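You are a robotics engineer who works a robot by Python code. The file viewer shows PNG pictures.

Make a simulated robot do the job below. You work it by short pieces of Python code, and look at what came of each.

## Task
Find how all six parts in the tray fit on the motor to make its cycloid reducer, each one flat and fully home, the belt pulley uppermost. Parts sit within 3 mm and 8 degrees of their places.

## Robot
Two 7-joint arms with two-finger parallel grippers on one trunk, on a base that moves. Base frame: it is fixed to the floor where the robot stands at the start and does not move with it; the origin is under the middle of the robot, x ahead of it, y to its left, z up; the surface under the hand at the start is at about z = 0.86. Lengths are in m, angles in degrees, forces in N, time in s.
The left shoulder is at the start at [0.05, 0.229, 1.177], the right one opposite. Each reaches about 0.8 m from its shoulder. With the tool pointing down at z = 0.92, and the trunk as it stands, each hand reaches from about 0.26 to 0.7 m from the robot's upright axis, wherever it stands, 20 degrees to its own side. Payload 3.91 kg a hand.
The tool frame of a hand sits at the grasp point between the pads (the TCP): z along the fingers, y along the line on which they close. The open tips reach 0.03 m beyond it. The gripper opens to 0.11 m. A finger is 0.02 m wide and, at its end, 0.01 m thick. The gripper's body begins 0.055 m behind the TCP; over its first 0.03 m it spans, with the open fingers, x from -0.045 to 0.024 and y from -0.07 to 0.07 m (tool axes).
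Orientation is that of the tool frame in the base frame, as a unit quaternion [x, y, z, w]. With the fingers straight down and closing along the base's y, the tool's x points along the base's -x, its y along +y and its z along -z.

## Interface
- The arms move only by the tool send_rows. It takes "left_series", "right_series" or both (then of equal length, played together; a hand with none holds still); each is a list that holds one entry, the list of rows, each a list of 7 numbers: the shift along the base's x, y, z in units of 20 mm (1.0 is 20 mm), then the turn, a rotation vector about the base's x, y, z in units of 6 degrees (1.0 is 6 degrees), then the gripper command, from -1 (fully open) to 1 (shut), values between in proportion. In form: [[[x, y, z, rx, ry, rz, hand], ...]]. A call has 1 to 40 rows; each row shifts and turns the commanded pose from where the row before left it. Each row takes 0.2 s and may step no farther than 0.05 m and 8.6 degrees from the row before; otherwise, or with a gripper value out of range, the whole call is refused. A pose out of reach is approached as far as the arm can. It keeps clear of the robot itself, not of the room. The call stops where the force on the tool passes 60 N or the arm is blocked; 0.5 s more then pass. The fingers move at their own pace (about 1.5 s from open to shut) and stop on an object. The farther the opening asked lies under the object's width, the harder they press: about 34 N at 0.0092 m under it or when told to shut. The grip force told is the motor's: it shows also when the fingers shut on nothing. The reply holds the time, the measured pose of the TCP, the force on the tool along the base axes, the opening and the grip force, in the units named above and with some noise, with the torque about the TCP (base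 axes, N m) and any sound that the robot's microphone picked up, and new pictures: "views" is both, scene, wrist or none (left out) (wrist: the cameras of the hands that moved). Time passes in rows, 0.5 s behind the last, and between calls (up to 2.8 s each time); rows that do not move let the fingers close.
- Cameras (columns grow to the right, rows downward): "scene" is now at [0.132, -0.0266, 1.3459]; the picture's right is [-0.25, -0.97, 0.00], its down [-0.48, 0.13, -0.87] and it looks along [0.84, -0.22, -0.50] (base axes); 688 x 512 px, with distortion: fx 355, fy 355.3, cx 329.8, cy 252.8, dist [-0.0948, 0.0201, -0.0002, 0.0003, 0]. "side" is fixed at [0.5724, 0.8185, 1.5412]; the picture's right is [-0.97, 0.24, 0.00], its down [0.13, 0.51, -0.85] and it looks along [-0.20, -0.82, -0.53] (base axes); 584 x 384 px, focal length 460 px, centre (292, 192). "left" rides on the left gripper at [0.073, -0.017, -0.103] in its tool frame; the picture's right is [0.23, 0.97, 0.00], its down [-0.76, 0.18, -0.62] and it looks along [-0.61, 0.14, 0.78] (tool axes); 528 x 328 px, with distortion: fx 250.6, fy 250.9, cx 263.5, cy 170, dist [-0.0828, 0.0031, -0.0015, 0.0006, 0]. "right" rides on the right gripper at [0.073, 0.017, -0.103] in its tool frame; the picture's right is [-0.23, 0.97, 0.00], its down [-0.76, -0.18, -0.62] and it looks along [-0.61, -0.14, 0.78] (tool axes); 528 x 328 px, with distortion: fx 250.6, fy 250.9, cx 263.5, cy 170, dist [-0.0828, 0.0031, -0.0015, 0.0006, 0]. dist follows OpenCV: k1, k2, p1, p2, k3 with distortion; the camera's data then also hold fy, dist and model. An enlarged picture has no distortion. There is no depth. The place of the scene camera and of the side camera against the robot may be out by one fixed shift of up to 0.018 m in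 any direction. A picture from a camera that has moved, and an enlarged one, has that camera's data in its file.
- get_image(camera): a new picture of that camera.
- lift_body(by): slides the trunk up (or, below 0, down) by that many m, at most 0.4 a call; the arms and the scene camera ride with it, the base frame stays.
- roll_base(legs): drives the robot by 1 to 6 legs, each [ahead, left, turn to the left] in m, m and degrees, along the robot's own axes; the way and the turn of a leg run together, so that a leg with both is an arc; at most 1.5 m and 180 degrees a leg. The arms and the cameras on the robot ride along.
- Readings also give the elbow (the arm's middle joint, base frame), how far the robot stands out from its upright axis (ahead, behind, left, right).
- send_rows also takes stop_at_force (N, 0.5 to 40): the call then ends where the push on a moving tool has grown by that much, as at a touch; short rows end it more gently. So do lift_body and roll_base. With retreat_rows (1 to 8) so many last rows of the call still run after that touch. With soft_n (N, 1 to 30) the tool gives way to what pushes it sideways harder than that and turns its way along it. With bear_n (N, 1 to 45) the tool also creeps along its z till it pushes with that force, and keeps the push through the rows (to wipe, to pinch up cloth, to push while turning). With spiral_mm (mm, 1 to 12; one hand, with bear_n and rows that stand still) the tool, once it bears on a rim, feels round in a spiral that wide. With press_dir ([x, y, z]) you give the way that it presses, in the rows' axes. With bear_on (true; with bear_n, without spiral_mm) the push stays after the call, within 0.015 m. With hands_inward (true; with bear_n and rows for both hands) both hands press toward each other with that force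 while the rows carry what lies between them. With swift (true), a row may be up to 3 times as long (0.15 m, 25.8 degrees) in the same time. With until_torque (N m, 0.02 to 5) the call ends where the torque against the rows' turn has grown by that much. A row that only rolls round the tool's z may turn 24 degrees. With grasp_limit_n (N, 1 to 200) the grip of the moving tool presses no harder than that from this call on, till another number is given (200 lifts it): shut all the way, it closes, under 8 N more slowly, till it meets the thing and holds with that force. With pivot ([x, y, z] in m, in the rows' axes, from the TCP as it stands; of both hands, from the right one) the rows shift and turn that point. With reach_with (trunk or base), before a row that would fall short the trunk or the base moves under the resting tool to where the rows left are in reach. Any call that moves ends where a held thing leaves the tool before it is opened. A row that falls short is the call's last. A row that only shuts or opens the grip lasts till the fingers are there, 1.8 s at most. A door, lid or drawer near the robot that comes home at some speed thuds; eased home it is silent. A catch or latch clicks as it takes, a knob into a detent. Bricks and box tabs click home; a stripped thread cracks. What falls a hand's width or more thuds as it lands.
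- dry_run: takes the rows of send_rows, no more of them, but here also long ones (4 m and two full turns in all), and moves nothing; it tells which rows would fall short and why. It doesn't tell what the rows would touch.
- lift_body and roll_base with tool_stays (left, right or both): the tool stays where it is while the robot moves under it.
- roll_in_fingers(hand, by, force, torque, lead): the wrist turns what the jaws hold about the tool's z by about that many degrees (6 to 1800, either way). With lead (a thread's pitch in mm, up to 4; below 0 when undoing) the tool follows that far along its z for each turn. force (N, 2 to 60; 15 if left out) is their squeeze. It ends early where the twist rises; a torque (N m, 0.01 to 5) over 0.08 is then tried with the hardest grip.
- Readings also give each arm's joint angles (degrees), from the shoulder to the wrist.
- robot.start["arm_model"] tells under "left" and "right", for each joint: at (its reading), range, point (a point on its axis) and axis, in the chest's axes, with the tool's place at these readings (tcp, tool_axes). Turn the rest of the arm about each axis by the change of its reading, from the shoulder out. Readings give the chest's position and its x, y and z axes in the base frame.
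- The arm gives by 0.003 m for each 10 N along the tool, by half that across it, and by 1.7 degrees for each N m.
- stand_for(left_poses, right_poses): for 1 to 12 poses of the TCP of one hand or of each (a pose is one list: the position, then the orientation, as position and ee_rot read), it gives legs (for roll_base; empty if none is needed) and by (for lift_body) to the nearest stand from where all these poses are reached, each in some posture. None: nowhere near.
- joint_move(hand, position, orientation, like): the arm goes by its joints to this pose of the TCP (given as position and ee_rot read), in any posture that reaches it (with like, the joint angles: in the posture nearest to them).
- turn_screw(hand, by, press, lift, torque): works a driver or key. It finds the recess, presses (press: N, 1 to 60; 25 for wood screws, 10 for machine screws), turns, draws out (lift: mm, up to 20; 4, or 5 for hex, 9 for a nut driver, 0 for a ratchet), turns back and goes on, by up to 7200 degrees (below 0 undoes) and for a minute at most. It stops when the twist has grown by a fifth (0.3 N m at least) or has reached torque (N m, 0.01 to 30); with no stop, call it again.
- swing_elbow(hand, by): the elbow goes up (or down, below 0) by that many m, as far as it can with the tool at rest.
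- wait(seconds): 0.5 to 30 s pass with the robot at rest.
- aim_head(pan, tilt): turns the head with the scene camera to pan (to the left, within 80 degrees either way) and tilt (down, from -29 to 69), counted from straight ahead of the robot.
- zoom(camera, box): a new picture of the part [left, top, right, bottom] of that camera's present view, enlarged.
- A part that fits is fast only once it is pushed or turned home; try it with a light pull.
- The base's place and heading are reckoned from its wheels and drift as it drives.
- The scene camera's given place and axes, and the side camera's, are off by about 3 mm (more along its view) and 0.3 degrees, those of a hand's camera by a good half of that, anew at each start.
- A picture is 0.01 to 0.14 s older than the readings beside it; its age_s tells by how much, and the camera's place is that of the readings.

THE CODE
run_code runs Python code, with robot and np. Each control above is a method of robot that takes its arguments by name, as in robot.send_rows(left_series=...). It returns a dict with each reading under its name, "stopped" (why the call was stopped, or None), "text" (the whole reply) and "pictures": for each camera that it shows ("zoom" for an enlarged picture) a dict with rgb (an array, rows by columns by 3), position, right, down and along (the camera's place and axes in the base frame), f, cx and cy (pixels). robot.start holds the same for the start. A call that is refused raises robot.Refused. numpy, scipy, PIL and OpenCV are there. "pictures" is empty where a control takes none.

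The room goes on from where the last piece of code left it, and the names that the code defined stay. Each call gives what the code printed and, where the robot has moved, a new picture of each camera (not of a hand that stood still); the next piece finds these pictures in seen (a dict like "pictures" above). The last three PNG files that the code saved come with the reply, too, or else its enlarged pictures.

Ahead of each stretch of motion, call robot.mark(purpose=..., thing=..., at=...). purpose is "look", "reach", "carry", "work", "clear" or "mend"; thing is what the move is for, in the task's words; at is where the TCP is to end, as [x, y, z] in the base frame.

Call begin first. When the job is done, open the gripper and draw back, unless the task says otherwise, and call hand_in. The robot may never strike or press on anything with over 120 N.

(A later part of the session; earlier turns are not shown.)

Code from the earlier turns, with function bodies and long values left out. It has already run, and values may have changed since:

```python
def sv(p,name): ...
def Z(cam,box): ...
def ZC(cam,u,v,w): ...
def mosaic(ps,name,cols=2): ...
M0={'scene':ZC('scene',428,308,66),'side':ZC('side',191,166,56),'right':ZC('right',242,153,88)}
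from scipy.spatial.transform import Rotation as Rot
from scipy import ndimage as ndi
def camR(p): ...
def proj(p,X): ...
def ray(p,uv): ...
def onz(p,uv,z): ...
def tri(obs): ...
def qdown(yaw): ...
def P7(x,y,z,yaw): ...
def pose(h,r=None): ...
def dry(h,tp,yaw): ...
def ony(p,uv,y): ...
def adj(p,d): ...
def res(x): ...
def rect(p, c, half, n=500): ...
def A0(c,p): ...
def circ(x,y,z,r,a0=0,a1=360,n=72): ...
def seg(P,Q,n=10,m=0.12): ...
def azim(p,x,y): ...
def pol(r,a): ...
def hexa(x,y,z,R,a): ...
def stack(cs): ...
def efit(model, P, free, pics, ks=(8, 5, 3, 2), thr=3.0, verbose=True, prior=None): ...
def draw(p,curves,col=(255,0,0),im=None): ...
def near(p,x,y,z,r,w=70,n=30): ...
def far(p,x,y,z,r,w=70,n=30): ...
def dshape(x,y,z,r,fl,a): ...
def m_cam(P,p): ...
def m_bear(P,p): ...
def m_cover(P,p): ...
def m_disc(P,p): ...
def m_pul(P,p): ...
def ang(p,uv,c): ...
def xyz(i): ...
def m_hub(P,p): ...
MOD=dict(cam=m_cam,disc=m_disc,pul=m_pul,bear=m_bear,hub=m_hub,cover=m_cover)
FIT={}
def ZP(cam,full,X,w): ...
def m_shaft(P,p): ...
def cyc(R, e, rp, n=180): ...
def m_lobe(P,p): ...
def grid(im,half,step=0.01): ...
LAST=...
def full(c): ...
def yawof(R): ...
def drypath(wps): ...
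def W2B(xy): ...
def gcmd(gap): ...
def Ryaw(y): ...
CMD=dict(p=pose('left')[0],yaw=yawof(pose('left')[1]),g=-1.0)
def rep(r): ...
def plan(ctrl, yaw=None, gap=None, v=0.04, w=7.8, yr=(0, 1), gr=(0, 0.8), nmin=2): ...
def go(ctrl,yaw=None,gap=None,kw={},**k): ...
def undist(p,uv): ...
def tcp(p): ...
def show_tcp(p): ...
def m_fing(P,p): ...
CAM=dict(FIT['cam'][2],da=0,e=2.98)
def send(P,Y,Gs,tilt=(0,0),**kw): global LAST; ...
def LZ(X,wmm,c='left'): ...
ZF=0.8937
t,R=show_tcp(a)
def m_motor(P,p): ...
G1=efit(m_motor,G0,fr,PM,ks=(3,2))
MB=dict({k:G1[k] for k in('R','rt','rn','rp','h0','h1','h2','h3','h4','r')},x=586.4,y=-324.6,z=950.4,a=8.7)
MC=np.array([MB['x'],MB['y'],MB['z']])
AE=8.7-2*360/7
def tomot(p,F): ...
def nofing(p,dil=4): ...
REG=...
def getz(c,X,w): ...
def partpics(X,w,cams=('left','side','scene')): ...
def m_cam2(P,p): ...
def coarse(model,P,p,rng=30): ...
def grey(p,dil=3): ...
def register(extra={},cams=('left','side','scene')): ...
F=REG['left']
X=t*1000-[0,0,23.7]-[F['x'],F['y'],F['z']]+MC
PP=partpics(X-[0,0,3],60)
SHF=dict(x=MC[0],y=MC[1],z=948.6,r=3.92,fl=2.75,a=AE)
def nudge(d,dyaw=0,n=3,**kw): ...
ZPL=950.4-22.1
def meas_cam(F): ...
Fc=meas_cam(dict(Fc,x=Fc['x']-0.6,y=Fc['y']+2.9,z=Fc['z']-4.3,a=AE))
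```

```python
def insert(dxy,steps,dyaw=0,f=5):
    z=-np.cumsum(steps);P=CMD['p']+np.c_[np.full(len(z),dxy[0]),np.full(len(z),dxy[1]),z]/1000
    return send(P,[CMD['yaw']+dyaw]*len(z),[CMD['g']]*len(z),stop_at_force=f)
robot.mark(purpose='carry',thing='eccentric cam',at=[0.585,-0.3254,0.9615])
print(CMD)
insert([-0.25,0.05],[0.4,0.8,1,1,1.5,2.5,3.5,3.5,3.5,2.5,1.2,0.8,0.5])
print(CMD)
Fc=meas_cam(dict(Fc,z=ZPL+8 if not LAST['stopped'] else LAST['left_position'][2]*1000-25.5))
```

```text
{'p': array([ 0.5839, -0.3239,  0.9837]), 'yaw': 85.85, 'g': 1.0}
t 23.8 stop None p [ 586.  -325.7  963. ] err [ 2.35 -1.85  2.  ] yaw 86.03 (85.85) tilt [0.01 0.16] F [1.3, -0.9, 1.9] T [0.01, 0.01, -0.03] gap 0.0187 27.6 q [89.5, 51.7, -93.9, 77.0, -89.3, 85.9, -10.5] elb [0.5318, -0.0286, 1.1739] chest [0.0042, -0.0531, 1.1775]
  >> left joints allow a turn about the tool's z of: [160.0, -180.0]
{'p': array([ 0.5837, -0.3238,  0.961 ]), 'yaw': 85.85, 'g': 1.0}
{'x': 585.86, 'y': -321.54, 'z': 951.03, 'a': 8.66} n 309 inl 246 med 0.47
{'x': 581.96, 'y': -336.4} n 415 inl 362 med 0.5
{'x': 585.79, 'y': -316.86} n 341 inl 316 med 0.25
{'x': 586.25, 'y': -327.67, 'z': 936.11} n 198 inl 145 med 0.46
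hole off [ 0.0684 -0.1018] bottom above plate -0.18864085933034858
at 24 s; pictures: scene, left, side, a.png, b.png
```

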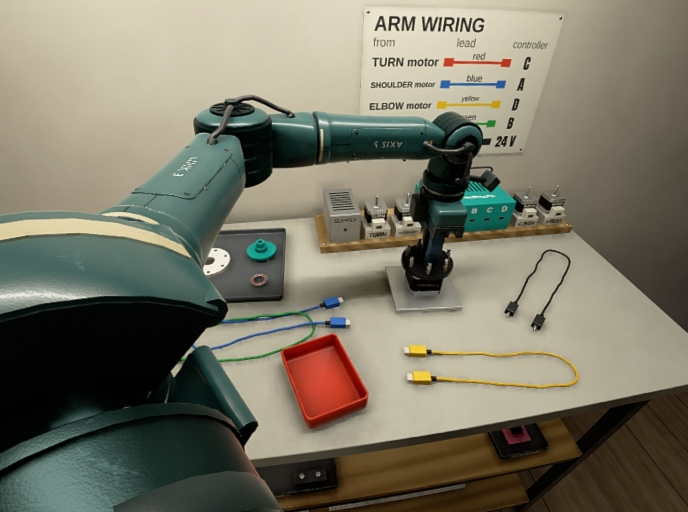

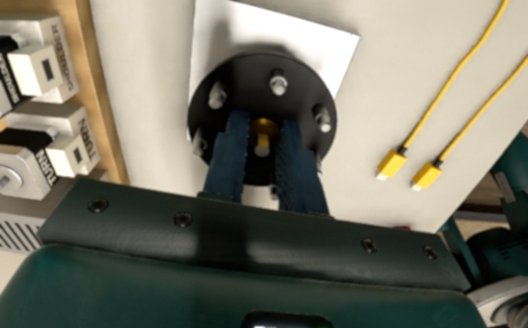

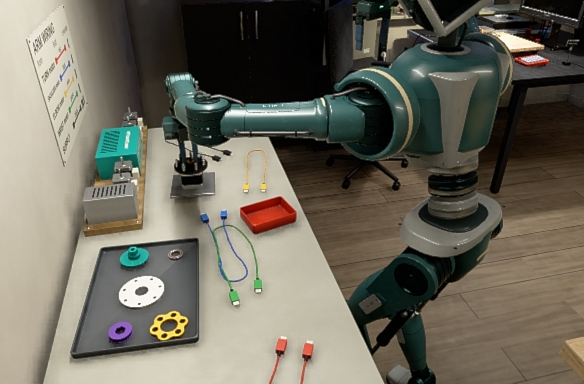

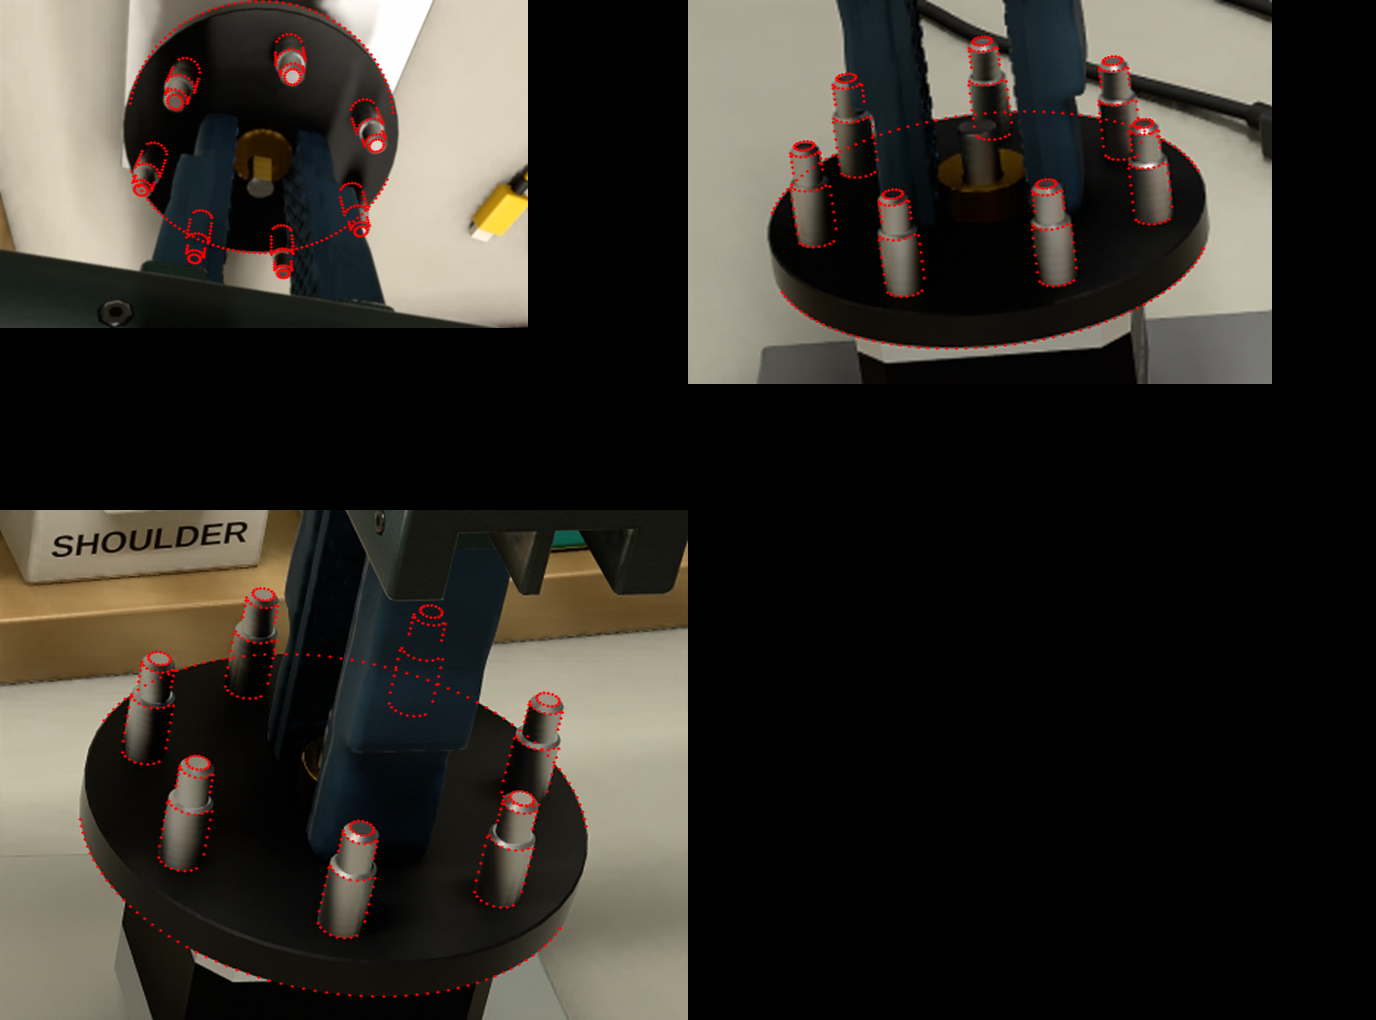

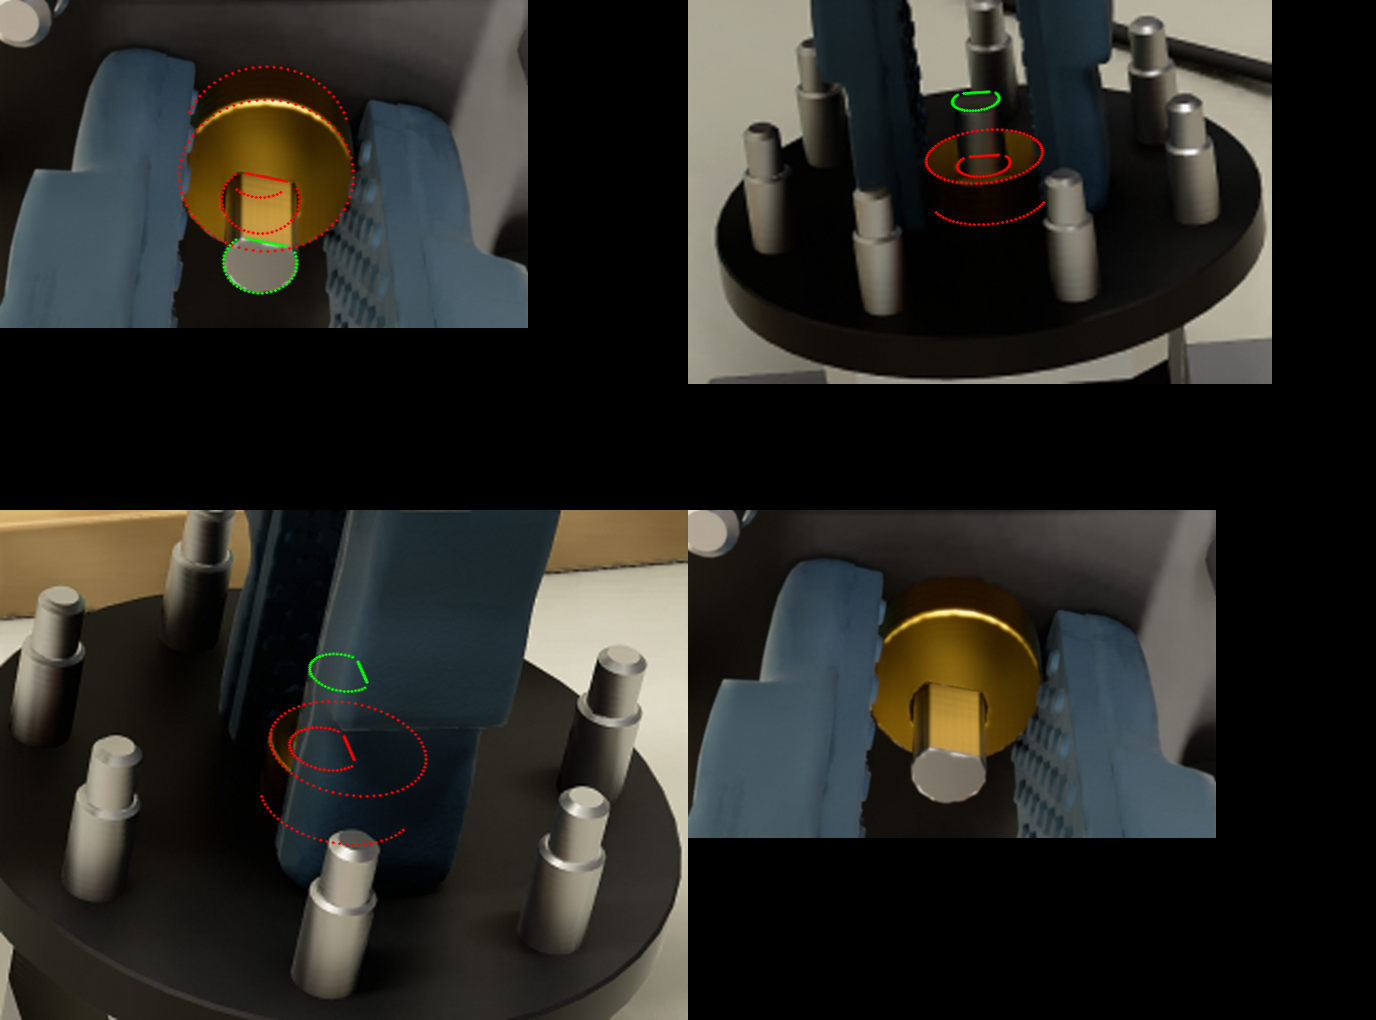

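```python
def release(thing,gap,up=0.03):
    robot.mark(purpose='clear',thing=thing,at=[float(v) for v in CMD['p']+[0,0,up]])
    send([CMD['p']],[CMD['yaw']],[gcmd(gap)])
def depart(up,ctrl,yaw,gap,gr=(0.15,0.8)):
    # straight up out of the pins, flowing into the arc to the next part
    z=np.array([0.12,0.45,1.0])*up;P1=CMD['p']+np.c_[0*z,0*z,z];old=CMD['p'].copy();CMD['p']=P1[-1]
    P,Y,Gs=plan(ctrl,yaw,gap,yr=(0.1,0.9),gr=gr);CMD['p']=old
    return send(np.vstack([P1,P[1:]]),np.r_[[CMD['yaw']]*3,Y[1:]],np.r_[[CMD['g']]*3,Gs[1:]])
def tray_side(n):
    F=FIT[n][1];p=getz('side',[F['x'],F['y'],F['z']],130);F=efit(MOD[n],coarse(MOD[n],F,p,10),['x','y']+(['a'] if 'a' in F else []),[p],ks=(3,2));return F
tray_side('bear')
PCAM=CMD['p'].copy()
release('eccentric cam',0.026)
assert LAST['left_finger_gap']>0.023
robot.mark(purpose='reach',thing='bearing',at=[0.635,-0.018,0.895])
tg=np.array([0.634,-0.0158,0.908])
depart(0.027,[[*CMD['p'][:2],1.05],[*tg[:2],1.02],tg],85.85,0.040)
def hover(n,F,w,ztop,free=('x','y','a')):
    f=full('left');t,R=show_tcp(f)
    F=dict(F,x=t[0]*1000+F.get('ox',0),y=t[1]*1000+F.get('oy',0),z=t[2]*1000-(CMD['p'][2]-ZF)*1000-32+ztop)
    p=getz('left',[F['x'],F['y'],F['z']-4],w);F=coarse(MOD[n],F,p,35)
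    F=efit(MOD[n],F,list(free),[p],ks=(4,3,2));print('rel',np.array([F['x'],F['y'],F['z']])-t*1000)
    F2=efit(MOD[n],F,list(free)+['z'],[p],ks=(3,2));print('rel',np.array([F2['x'],F2['y'],F2['z']])-t*1000,'a-yaw',F2.get('a',0)-yawof(R))
    mosaic([draw(p,MOD[n](F2,p)),LZ([F['x'],F['y'],F['z']],w*1.5)],'a.png');return F2,t,R
Fb,t,R=hover('bear',FIT['bear'][0],85,6.8,('x','y'))
```

```text
{'x': 639.03, 'y': -30.63} n 276 inl 271 med 0.25
t 24.4 stop None p [ 586.  -325.7  962.9] err [ 2.35 -1.85  1.9 ] yaw 86.03 (85.85) tilt [0. 0.] F [0.3, 0.1, 2.8] T [-0.03, 0.02, 0.0] gap 0.0254 0.0 q [89.5, 51.8, -93.9, 77.1, -89.4, 85.8, -10.4] elb [0.5318, -0.0286, 1.1739] chest [0.0041, -0.053, 1.1775]
  >> left joints allow a turn about the tool's z of: [160.0, -180.0]
t 27.8 stop None p [636.4 -17.4 908.4] err [ 2.4 -1.6  0.4] yaw 85.95 (85.85) tilt [0.08 0.08] F [-0.7, 0.0, -0.7] T [0.0, -0.02, 0.0] gap 0.0397 0.1 q [90.7, 101.0, -105.0, 101.0, -93.2, 76.0, -35.2] elb [0.4681, 0.2184, 1.1736] chest [0.0049, -0.0544, 1.1782]
  >> left joints allow a turn about the tool's z of: [130.0, -200.0]
tcp [635.5573 -18.1282 908.531 ] err [ 1.5573 -2.3282  0.531 ] yaw 85.99 tilt [0.2875 0.1462]
{'x': 636.4, 'y': -18.02} n 276 inl 261 med 0.53
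rel [  0.8422   0.1077 -39.5   ]
{'x': 636.36, 'y': -17.56, 'z': 868.08} n 276 inl 275 med 0.24
rel [  0.8005   0.5716 -40.4551] a-yaw -85.99399658233719
at 28 s; pictures: scene, left, side, a.png
```

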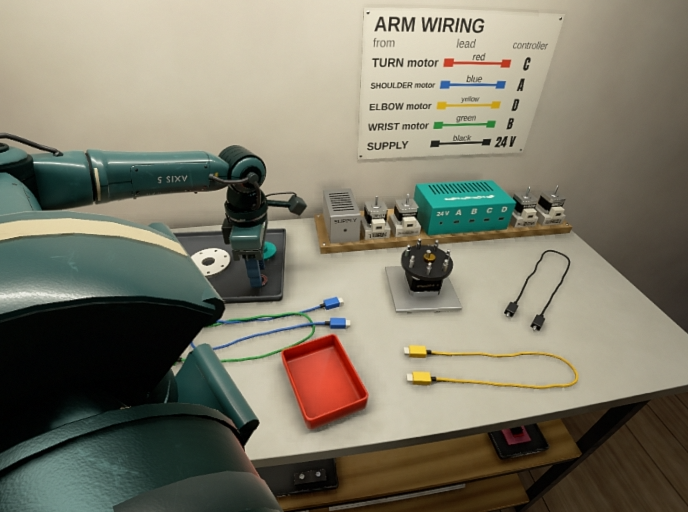

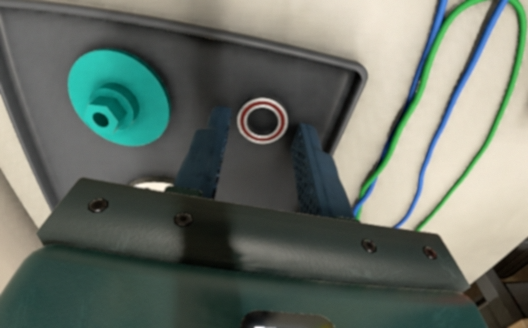

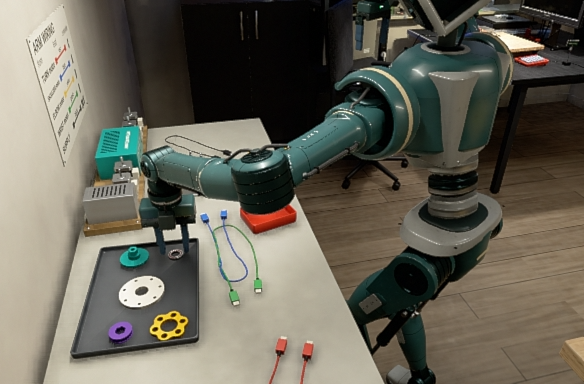

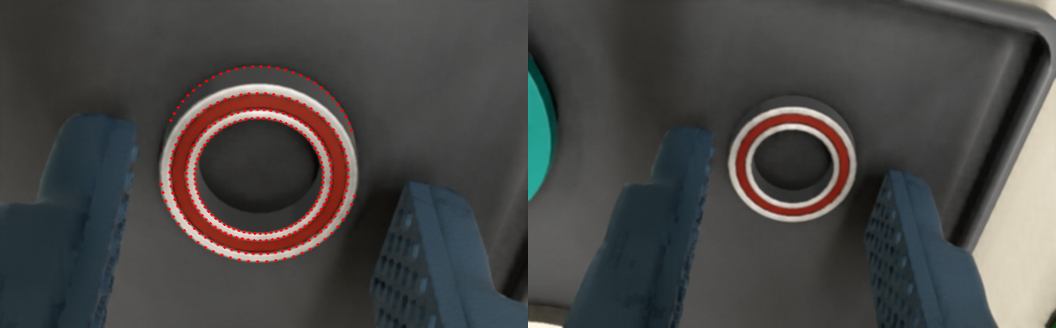

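```python
register(cams=('scene',));p=partpics([586,-327,935],50,('scene',))[0]
Fcam=efit(m_cam,dict(Fc,z=ZPL+7.95),['x','y'],[p],ks=(4,3,2));im0=draw(p,m_cam(Fcam,p))
def grasp(dxy,z,lim=30,yaw=None):
    tg=CMD['p']+[dxy[0]/1000,dxy[1]/1000,0];c1=tg.copy();c1[2]-=0.002;tg[2]=z
    go([c1,tg],yaw=yaw,v=0.005,yr=(0,0.5),kw=dict(stop_at_force=6))
    if not LAST['stopped']: send([CMD['p']],[CMD['yaw']],[1.0],grasp_limit_n=lim)
grasp([0.6,0.4],ZF+0.0007)
Fb,t,R=hover('bear',Fb,70,6.4,('x','y'))
mosaic([im0,ZC('side',175,252,40)],'b.png')
```

```text
{'x': 585.67, 'y': -316.82} n 426 inl 396 med 0.24
{'x': 586.15, 'y': -327.72} n 119 inl 89 med 0.45
t 29.3 stop None p [635.8 -16.  893.6] err [ 1.2 -0.6 -0.8] yaw 85.95 (85.85) tilt [0.09 0.24] F [0.0, 0.2, -0.4] T [0.0, 0.01, 0.02] gap 0.0397 0.1 q [89.3, 100.3, -106.5, 100.4, -93.3, 73.1, -35.2] elb [0.4656, 0.2208, 1.1732] chest [0.0049, -0.0544, 1.1782]
  >> left joints allow a turn about the tool's z of: [130.0, -200.0]
t 30.1 stop None p [635.8 -16.  893.6] err [ 1.2 -0.6 -0.8] yaw 85.95 (85.85) tilt [0.09 0.24] F [-0.6, -0.8, -0.1] T [0.01, 0.0, 0.0] gap 0.0302 27.8 q [89.3, 100.3, -106.5, 100.4, -93.3, 73.1, -35.2] elb [0.4656, 0.2208, 1.1732] chest [0.0049, -0.0544, 1.1782]
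  >> left joints allow a turn about the tool's z of: [130.0, -200.0]
tcp [635.1062 -16.482  893.9758] err [ 0.5062 -1.082  -0.4242] yaw 85.93 tilt [0.3232 0.1087]
{'x': 635.44, 'y': -16.35} n 271 inl 240 med 0.26
rel [  0.3301   0.1298 -26.3   ]
{'x': 635.43, 'y': -16.34, 'z': 867.65} n 271 inl 243 med 0.25
rel [  0.3288   0.1442 -26.3228] a-yaw -85.92855562715508
at 30 s; pictures: scene, left, side, a.png, b.png
```

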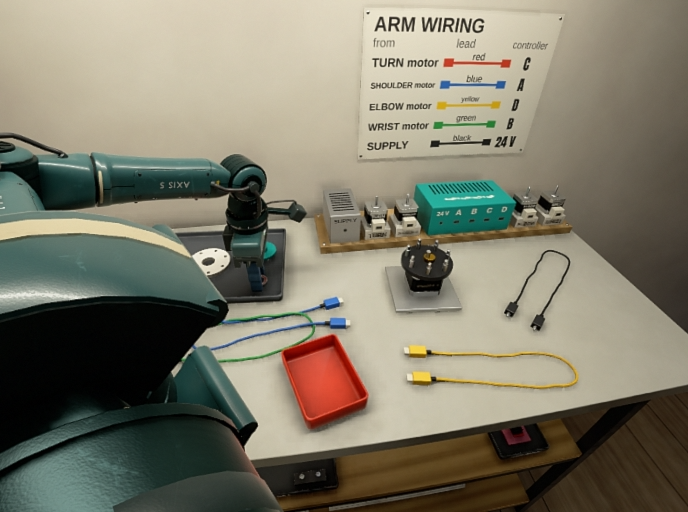

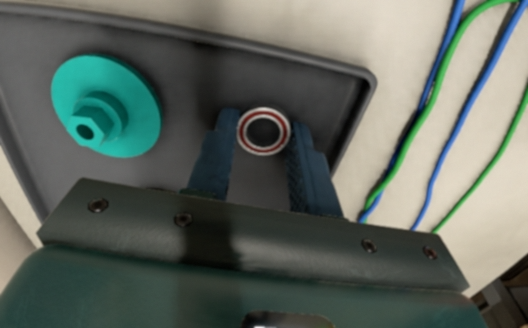

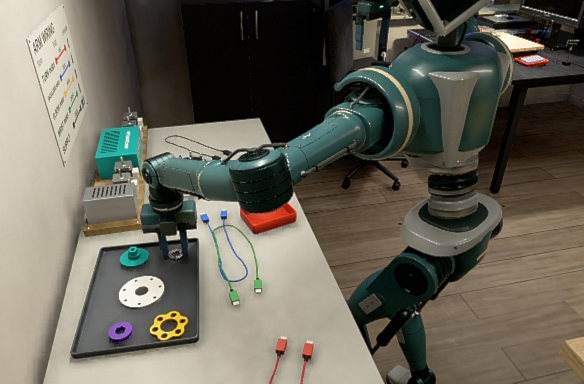

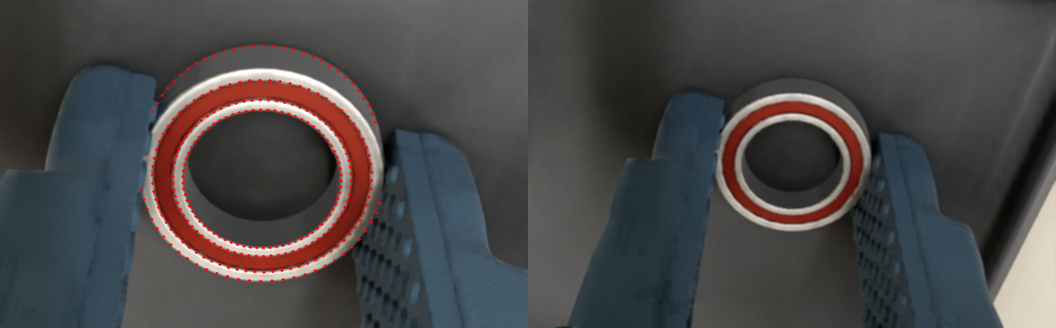

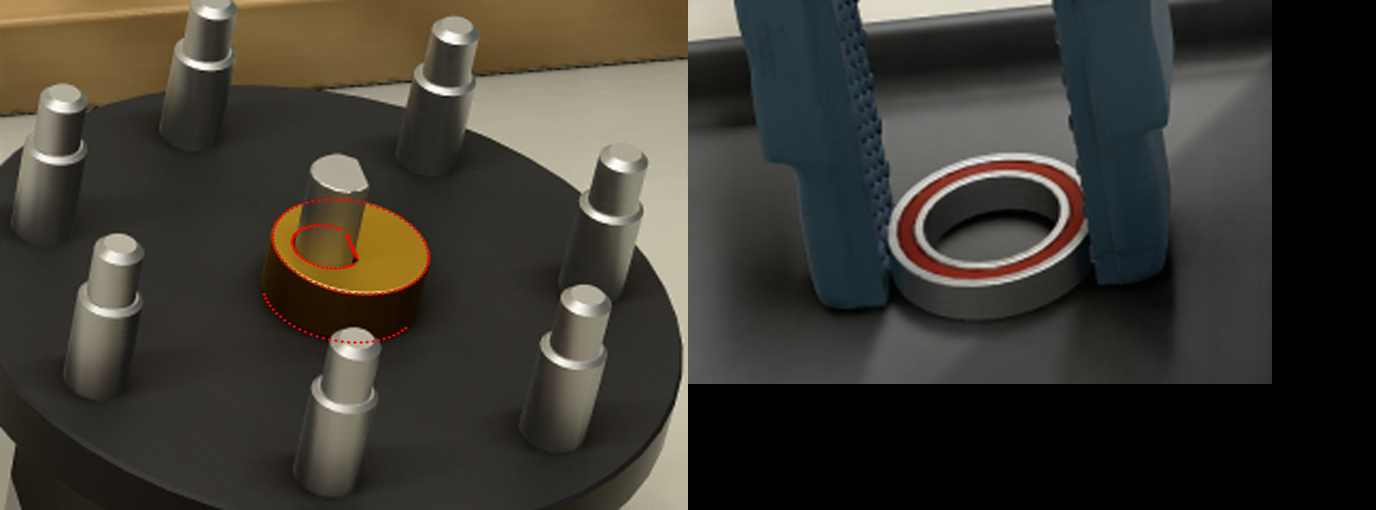

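```python
def tilted(model):
    def m(P,p):
        R=Rot.from_rotvec([P.get('tx',0),P.get('ty',0),0],degrees=True);c=np.array([P['x'],P['y'],P['z']])
        return [(R.apply(X-c)+c,R.apply(T)) for X,T in model(P,p)]
    return m
def carry(tg,yaw,down=(),h1=1.03,h2=0.07):
    top=tg+[0,0,sum(down)/1000]
    P,Y,Gs=plan([[*CMD['p'][:2],h1],top+[0,0,h2],top],yaw,yr=(0.08,0.9))
    for d in down: P=np.vstack([P,P[-1]-[0,0,d/1000]]);Y=np.r_[Y,Y[-1]];Gs=np.r_[Gs,Gs[-1]]
    return send(P,Y,Gs)
def meas(model,F,w,free=('x','y','z'),cams=('left','side','scene'),use=(0,1),dz=3,extra={}):
    global PP
    mosaic(register(extra,cams),'a.png');PP=partpics([F['x'],F['y'],F['z']-dz],w,cams);U=[PP[i] for i in use]
    cs=[coarse(model,F,p,20) for p in U];X,e=tri([(p,proj(p,np.array([c['x'],c['y'],c['z']])/1000)[0]) for p,c in zip(U,cs)]);print('coarse',X*1000,e)
    F=dict(F,x=X[0]*1000,y=X[1]*1000,z=X[2]*1000,tx=0,ty=0)
    F=efit(model,F,list(free),U,ks=(4,3,2));Ft=efit(tilted(model),F,list(free)+['tx','ty'],U,ks=(3,2,2))
    mosaic([draw(p,tilted(model)(Ft,p)) for p in PP]+[PP[0]],'b.png');return Ft
robot.mark(purpose='carry',thing='bearing',at=[0.585,-0.3256,0.963])
tg=PCAM+[-0.0001,0,0];tg[2]=0.9733
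carry(tg,85.85,down=(4,5,5,3))
Fb=meas(m_bear,dict(Fb,x=586.2,y=-327.7,z=ZPL+11+6.8),70)
print('off',Fb['x']-586.2,Fb['y']+327.7,'bottom',Fb['z']-6.9-ZPL)
```

```text
t 34.0 stop None p [ 585.  -324.6  974. ] err [ 1.45 -0.75  0.7 ] yaw 86.03 (85.85) tilt [ 0.08 -0.08] F [0.2, 0.4, 0.9] T [0.02, 0.0, 0.0] gap 0.0301 27.9 q [91.1, 52.2, -94.1, 77.6, -88.6, 86.8, -10.4] elb [0.5318, -0.0262, 1.1773] chest [0.0044, -0.0544, 1.1773]
  >> left joints allow a turn about the tool's z of: [160.0, -180.0]
{'x': 583.48, 'y': -321.96, 'z': 951.21, 'a': 8.74} n 315 inl 251 med 0.47
{'x': 581.97, 'y': -336.41} n 400 inl 346 med 0.5
{'x': 585.82, 'y': -316.92} n 344 inl 317 med 0.24
coarse [ 586.4342 -326.9131  946.135 ] [0.04, 0.04]
{'x': 586.43, 'y': -326.77, 'z': 946.12} n 508 inl 414 med 0.5
{'x': 586.45, 'y': -326.78, 'z': 946.13, 'tx': -0.02, 'ty': 0.35} n 508 inl 409 med 0.49
off 0.2456127400562309 0.9222344950210868 bottom 10.930410533902432
at 34 s; pictures: scene, left, side, a.png, b.png
```

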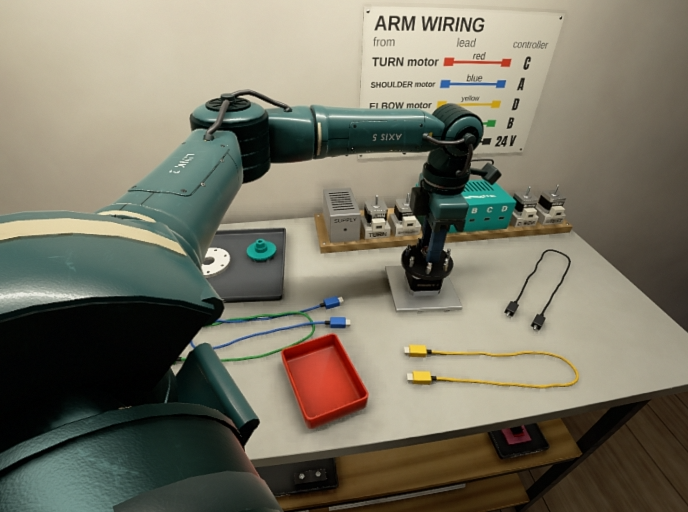

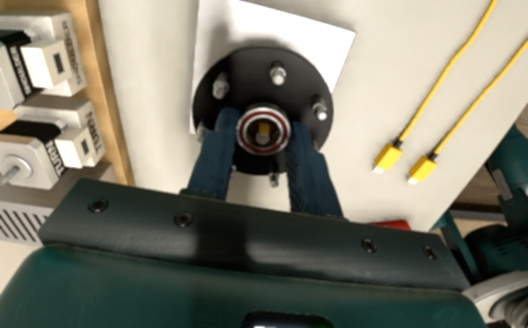

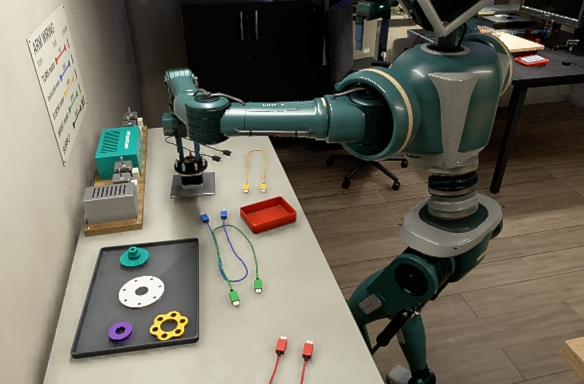

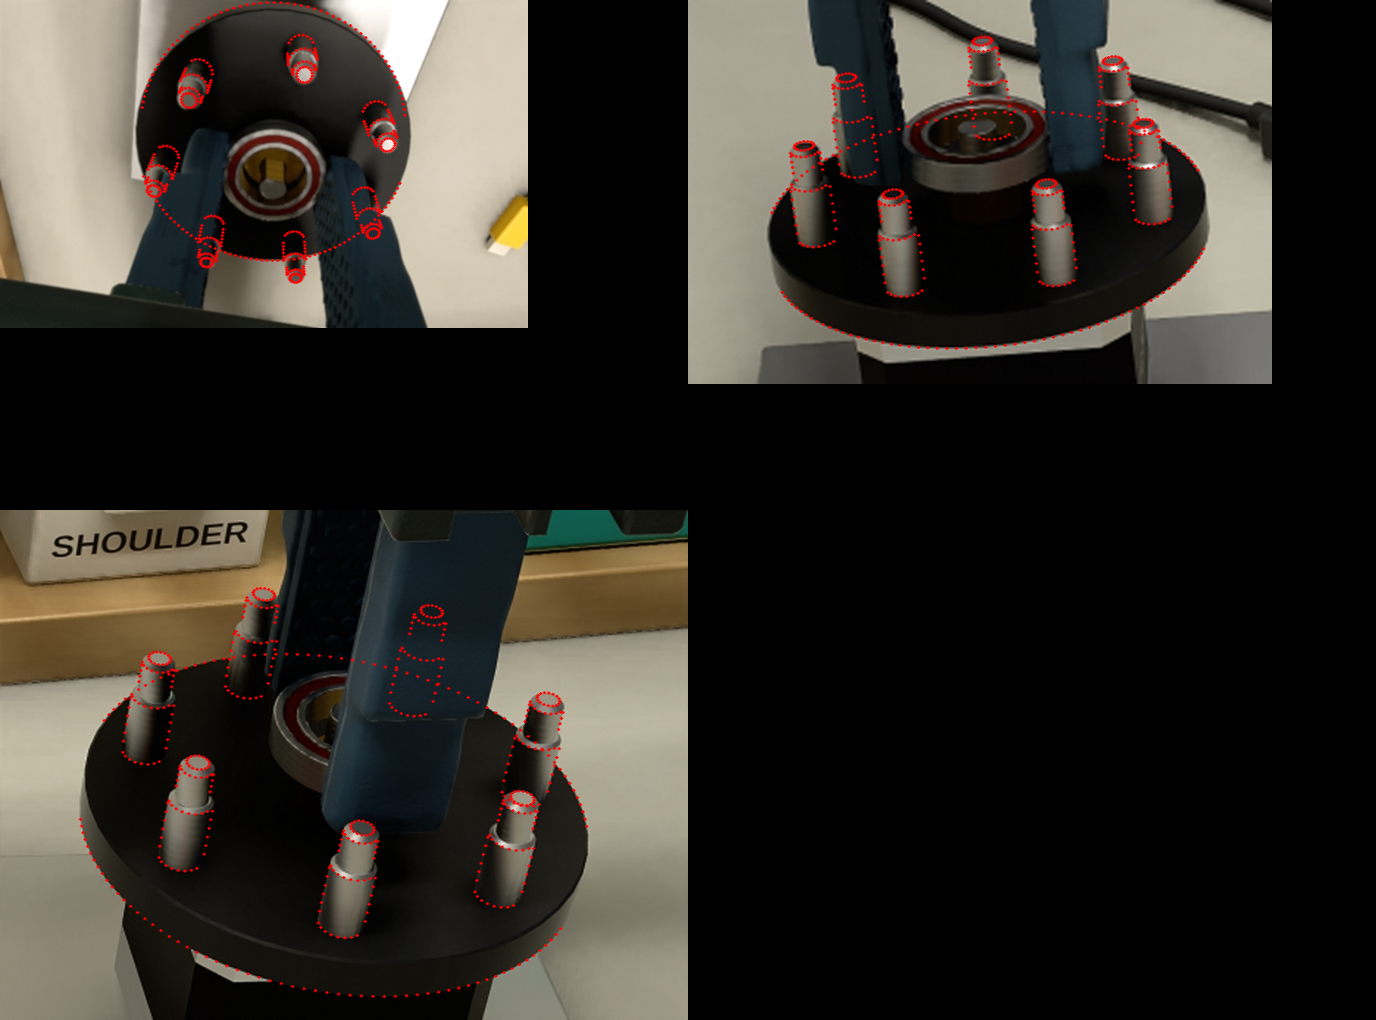

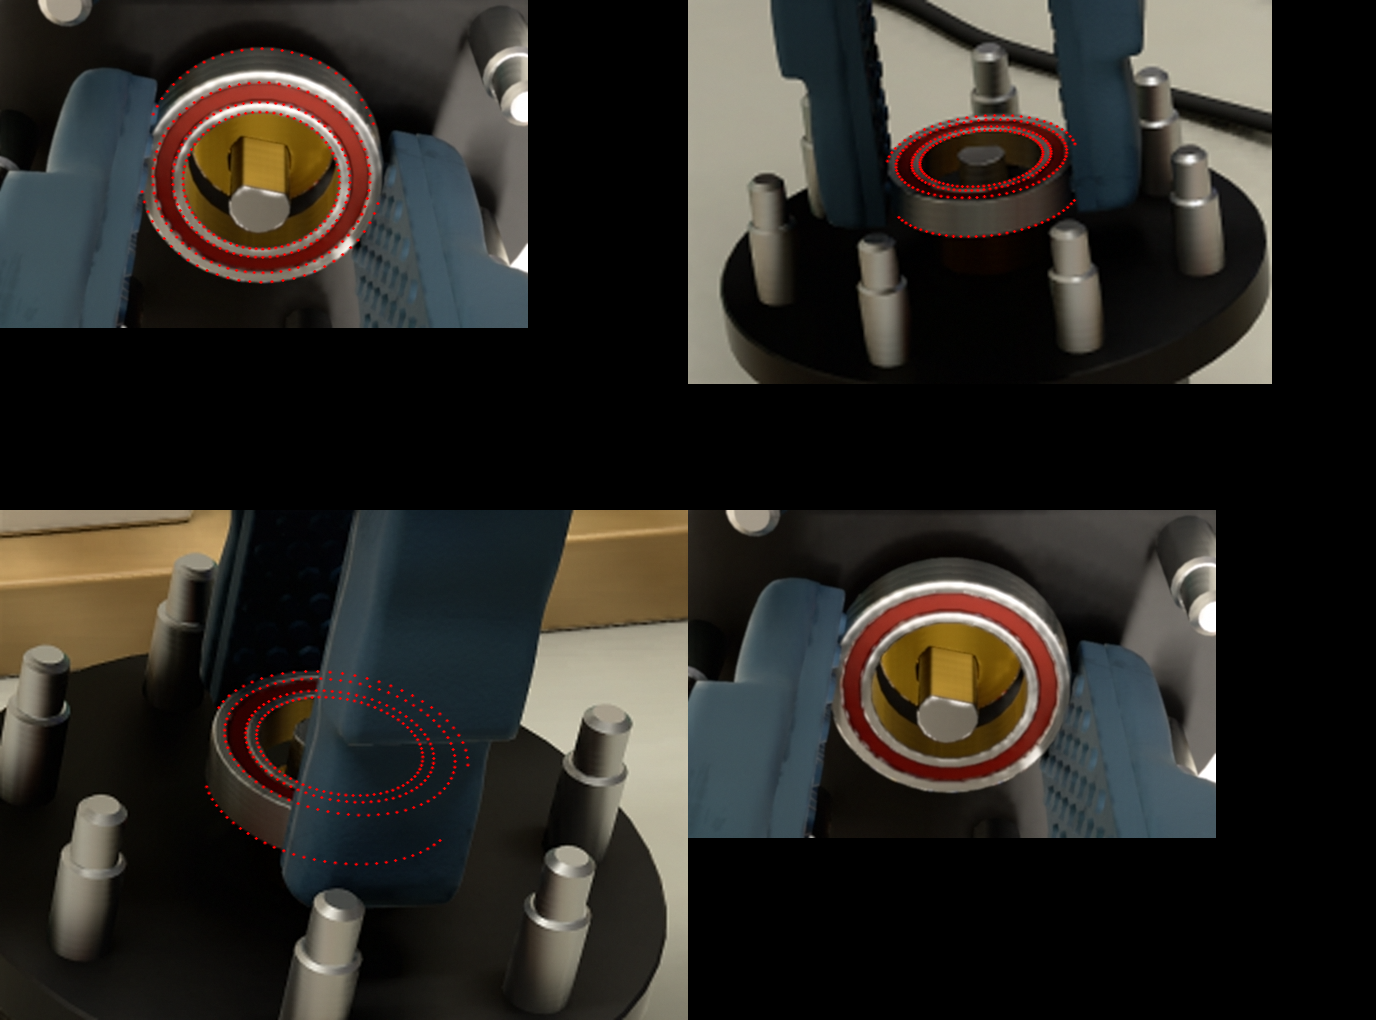

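```python
robot.mark(purpose='work',thing='bearing',at=[0.585,-0.3256,0.9625])
insert([-0.22,-0.88],[0.5,0.7,0.8,1,1,1.5,2,2,1.2,0.8,0.8],f=7)
Fb=meas(m_bear,dict(Fb,x=586.2,y=-327.7,z=LAST['left_position'][2]*1000-27.8),70)
print('off',Fb['x']-586.2,Fb['y']+327.7,'bottom',Fb['z']-6.9-ZPL)
```

```text
t 36.3 stop stopped in row 9 (left hand): the force on the tool changed by as much as was asked; the commanded pose now lies on the row's line, as far along as the tool got p [ 583.9 -327.4  971.3] err [ 0.57 -2.67 10.3 ] yaw 85.87 (85.85) tilt [ 0.08 -0.08] F [-0.3, -0.4, 0.3] T [0.03, -0.02, 0.01] gap 0.0301 27.9 q [90.7, 51.8, -94.1, 77.2, -88.8, 86.5, -10.4] elb [0.5327, -0.0292, 1.1808] chest [0.0043, -0.0544, 1.1772]
  >> left joints allow a turn about the tool's z of: [160.0, -180.0]
  >> stopped in row 9 (left hand): the force on the tool changed by as much as was asked; the commanded pose now lies on the row's line, as far along as the tool got
{'x': 584.64, 'y': -322.69, 'z': 950.8, 'a': 8.74} n 289 inl 224 med 0.49
{'x': 581.97, 'y': -336.42} n 393 inl 337 med 0.26
{'x': 585.66, 'y': -316.82} n 343 inl 319 med 0.25
coarse [ 585.9597 -328.9107  942.8712] [0.1, 0.1]
{'x': 585.83, 'y': -328.89, 'z': 942.91} n 510 inl 348 med 0.67
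{'x': 585.87, 'y': -328.95, 'z': 942.97, 'tx': 0.82, 'ty': 0.31} n 496 inl 382 med 0.51
off -0.3297339090282776 -1.2521381629004509 bottom 7.770114045241826
at 36 s; pictures: scene, left, side, a.png, b.png
```

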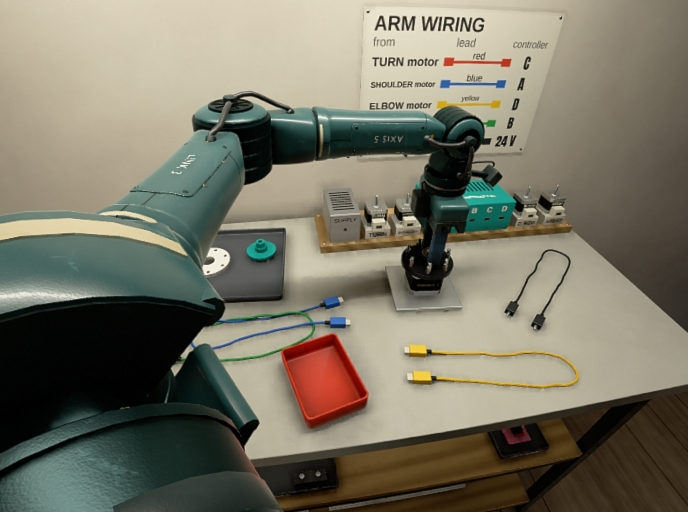

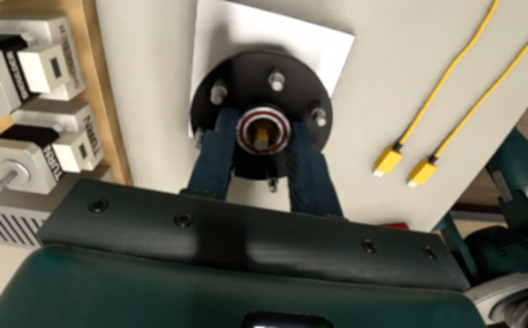

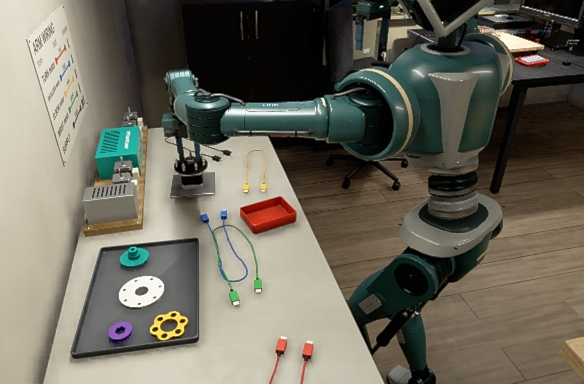

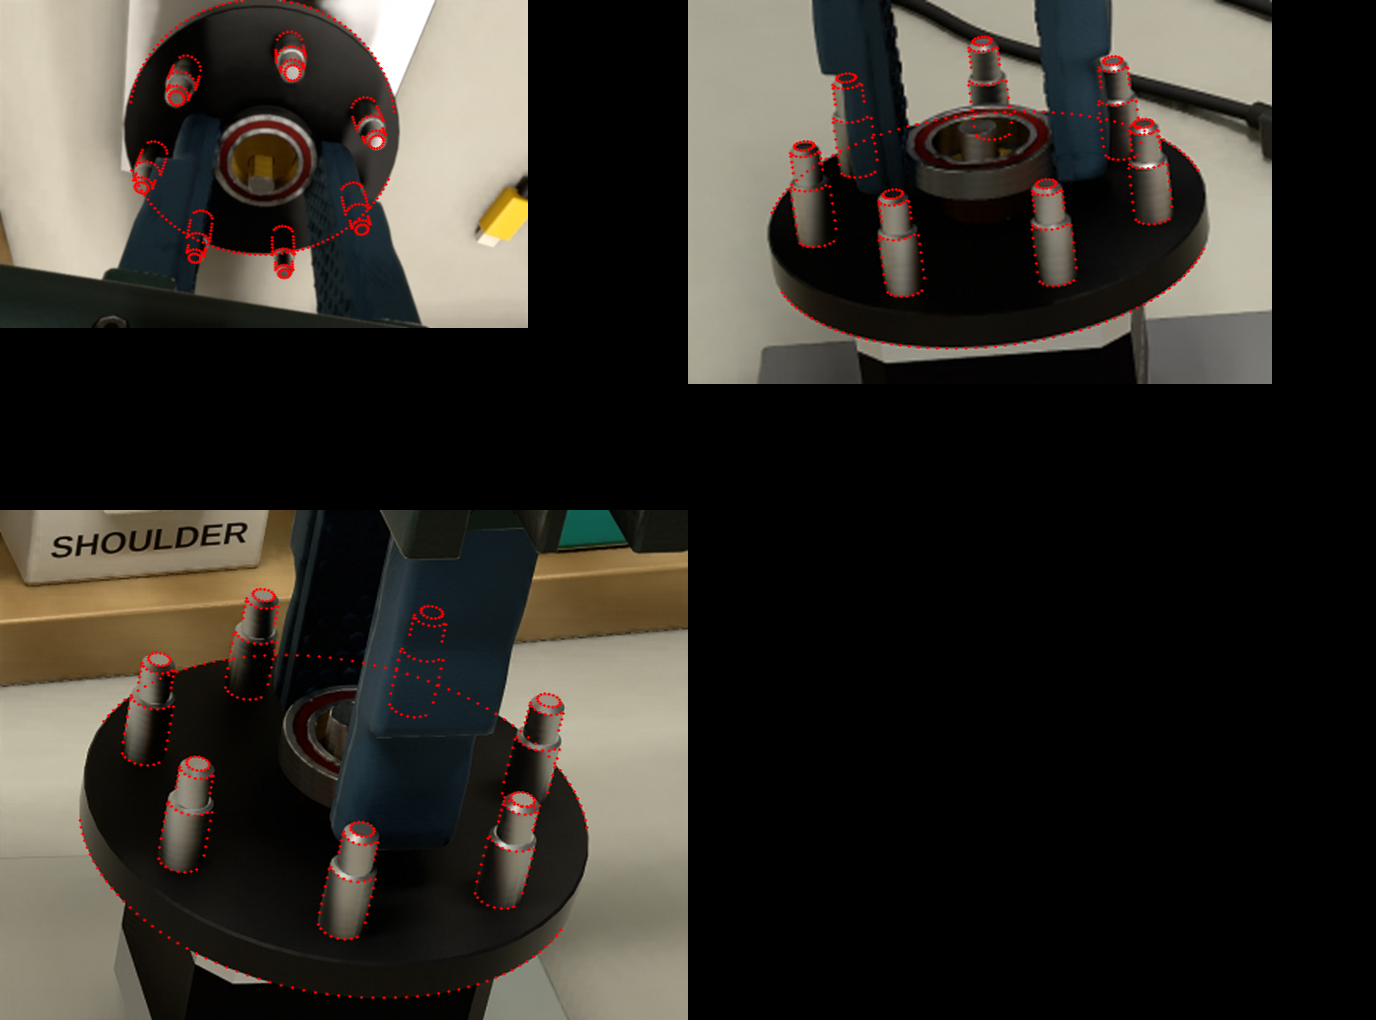

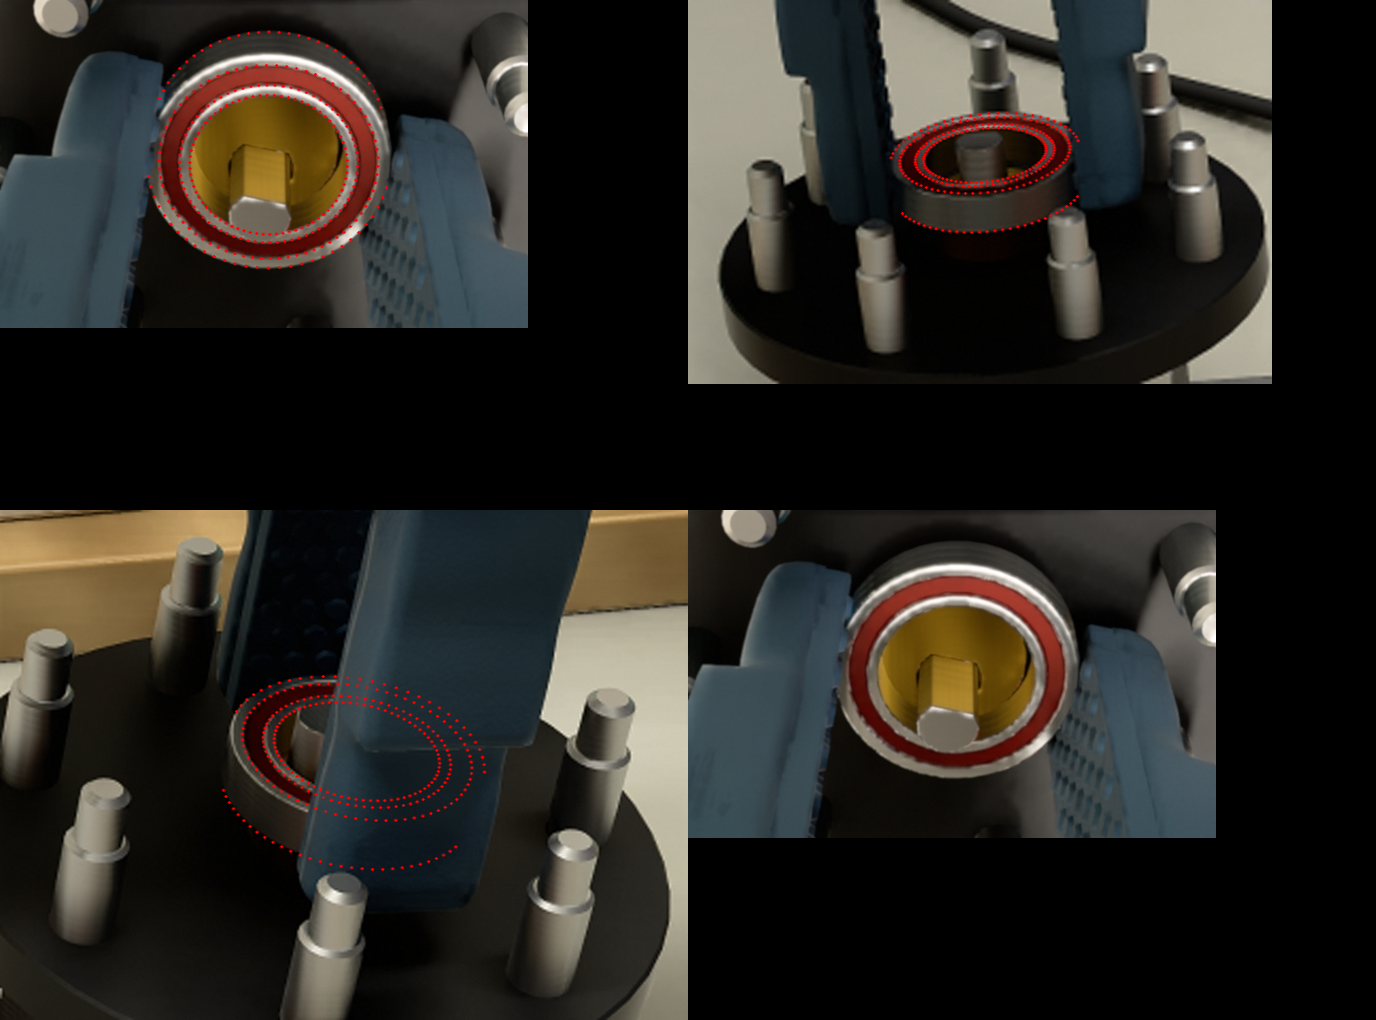

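```python
print(full('scene')['position'],M0['scene1']['position'])
robot.mark(purpose='mend',thing='bearing',at=[0.5845,-0.326,0.972])
P=CMD['p']+np.array([[0.05,0.2,0.9],[0.33,1.25,1.0],[0.33,1.25,1.0],[0.33,1.25,1.0]])/1000
send(P,[CMD['yaw']]*4,[1.0]*4)
Fb=meas(m_bear,dict(Fb,x=586.2,y=-327.7,z=Fb['z']+1),70)
print('off',Fb['x']-586.2,Fb['y']+327.7,'bottom',Fb['z']-6.9-ZPL)
LAST=robot.wait(seconds=0.5);rep(LAST)
Fb=meas(m_bear,Fb,70)
print('off',Fb['x']-586.2,Fb['y']+327.7,'bottom',Fb['z']-6.9-ZPL)
import os;os.remove('a.png')
```

```text
[ 0.12   -0.0894  1.3309] [ 0.12   -0.0895  1.3314]
t 37.1 stop None p [ 585.3 -326.   970.2] err [ 1.07  0.15 -2.1 ] yaw 86.03 (85.85) tilt [-0.01 -0.16] F [0.8, -0.4, 0.5] T [0.01, -0.01, 0.03] gap 0.0301 27.7 q [90.7, 52.2, -94.0, 77.6, -88.8, 86.5, -10.4] elb [0.5348, -0.028, 1.176] chest [0.0044, -0.0545, 1.1773]
  >> left joints allow a turn about the tool's z of: [160.0, -180.0]
{'x': 585.57, 'y': -321.75, 'z': 951.13, 'a': 8.81} n 311 inl 246 med 0.49
{'x': 581.97, 'y': -336.43} n 394 inl 351 med 0.25
{'x': 585.84, 'y': -316.96} n 339 inl 307 med 0.24
coarse [ 586.2814 -326.8971  942.8608] [0.07, 0.07]
{'x': 586.24, 'y': -326.89, 'z': 942.89} n 510 inl 342 med 0.69
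{'x': 586.27, 'y': -326.94, 'z': 942.93, 'tx': 0.83, 'ty': 0.2} n 500 inl 381 med 0.49
off 0.07201836822116547 0.7584448317362558 bottom 7.731084334646539
t 37.6 stop None p [ 585.3 -326.   970.2] err [ 1.07  0.15 -2.1 ] yaw 86.03 (85.85) tilt [-0.01 -0.16] F [-0.3, -0.5, -0.5] T [0.0, -0.01, -0.04] gap 0.0301 28.0 q [90.7, 52.2, -94.0, 77.6, -88.8, 86.5, -10.4] elb [0.5348, -0.028, 1.176] chest [0.0044, -0.0545, 1.1773]
{'x': 585.52, 'y': -321.72, 'z': 951.14, 'a': 8.81} n 317 inl 254 med 0.48
{'x': 581.97, 'y': -336.42} n 391 inl 343 med 0.26
{'x': 585.85, 'y': -316.88} n 337 inl 305 med 0.25
coarse [ 586.272  -326.9416  942.9311] [0.0, 0.0]
{'x': 586.18, 'y': -326.91, 'z': 942.91} n 513 inl 338 med 0.74
{'x': 586.21, 'y': -326.96, 'z': 942.96, 'tx': 0.71, 'ty': 0.18} n 499 inl 380 med 0.52
off 0.011147385322715309 0.7401086304881233 bottom 7.7617534230056435
at 38 s; pictures: scene, side, b.png
```

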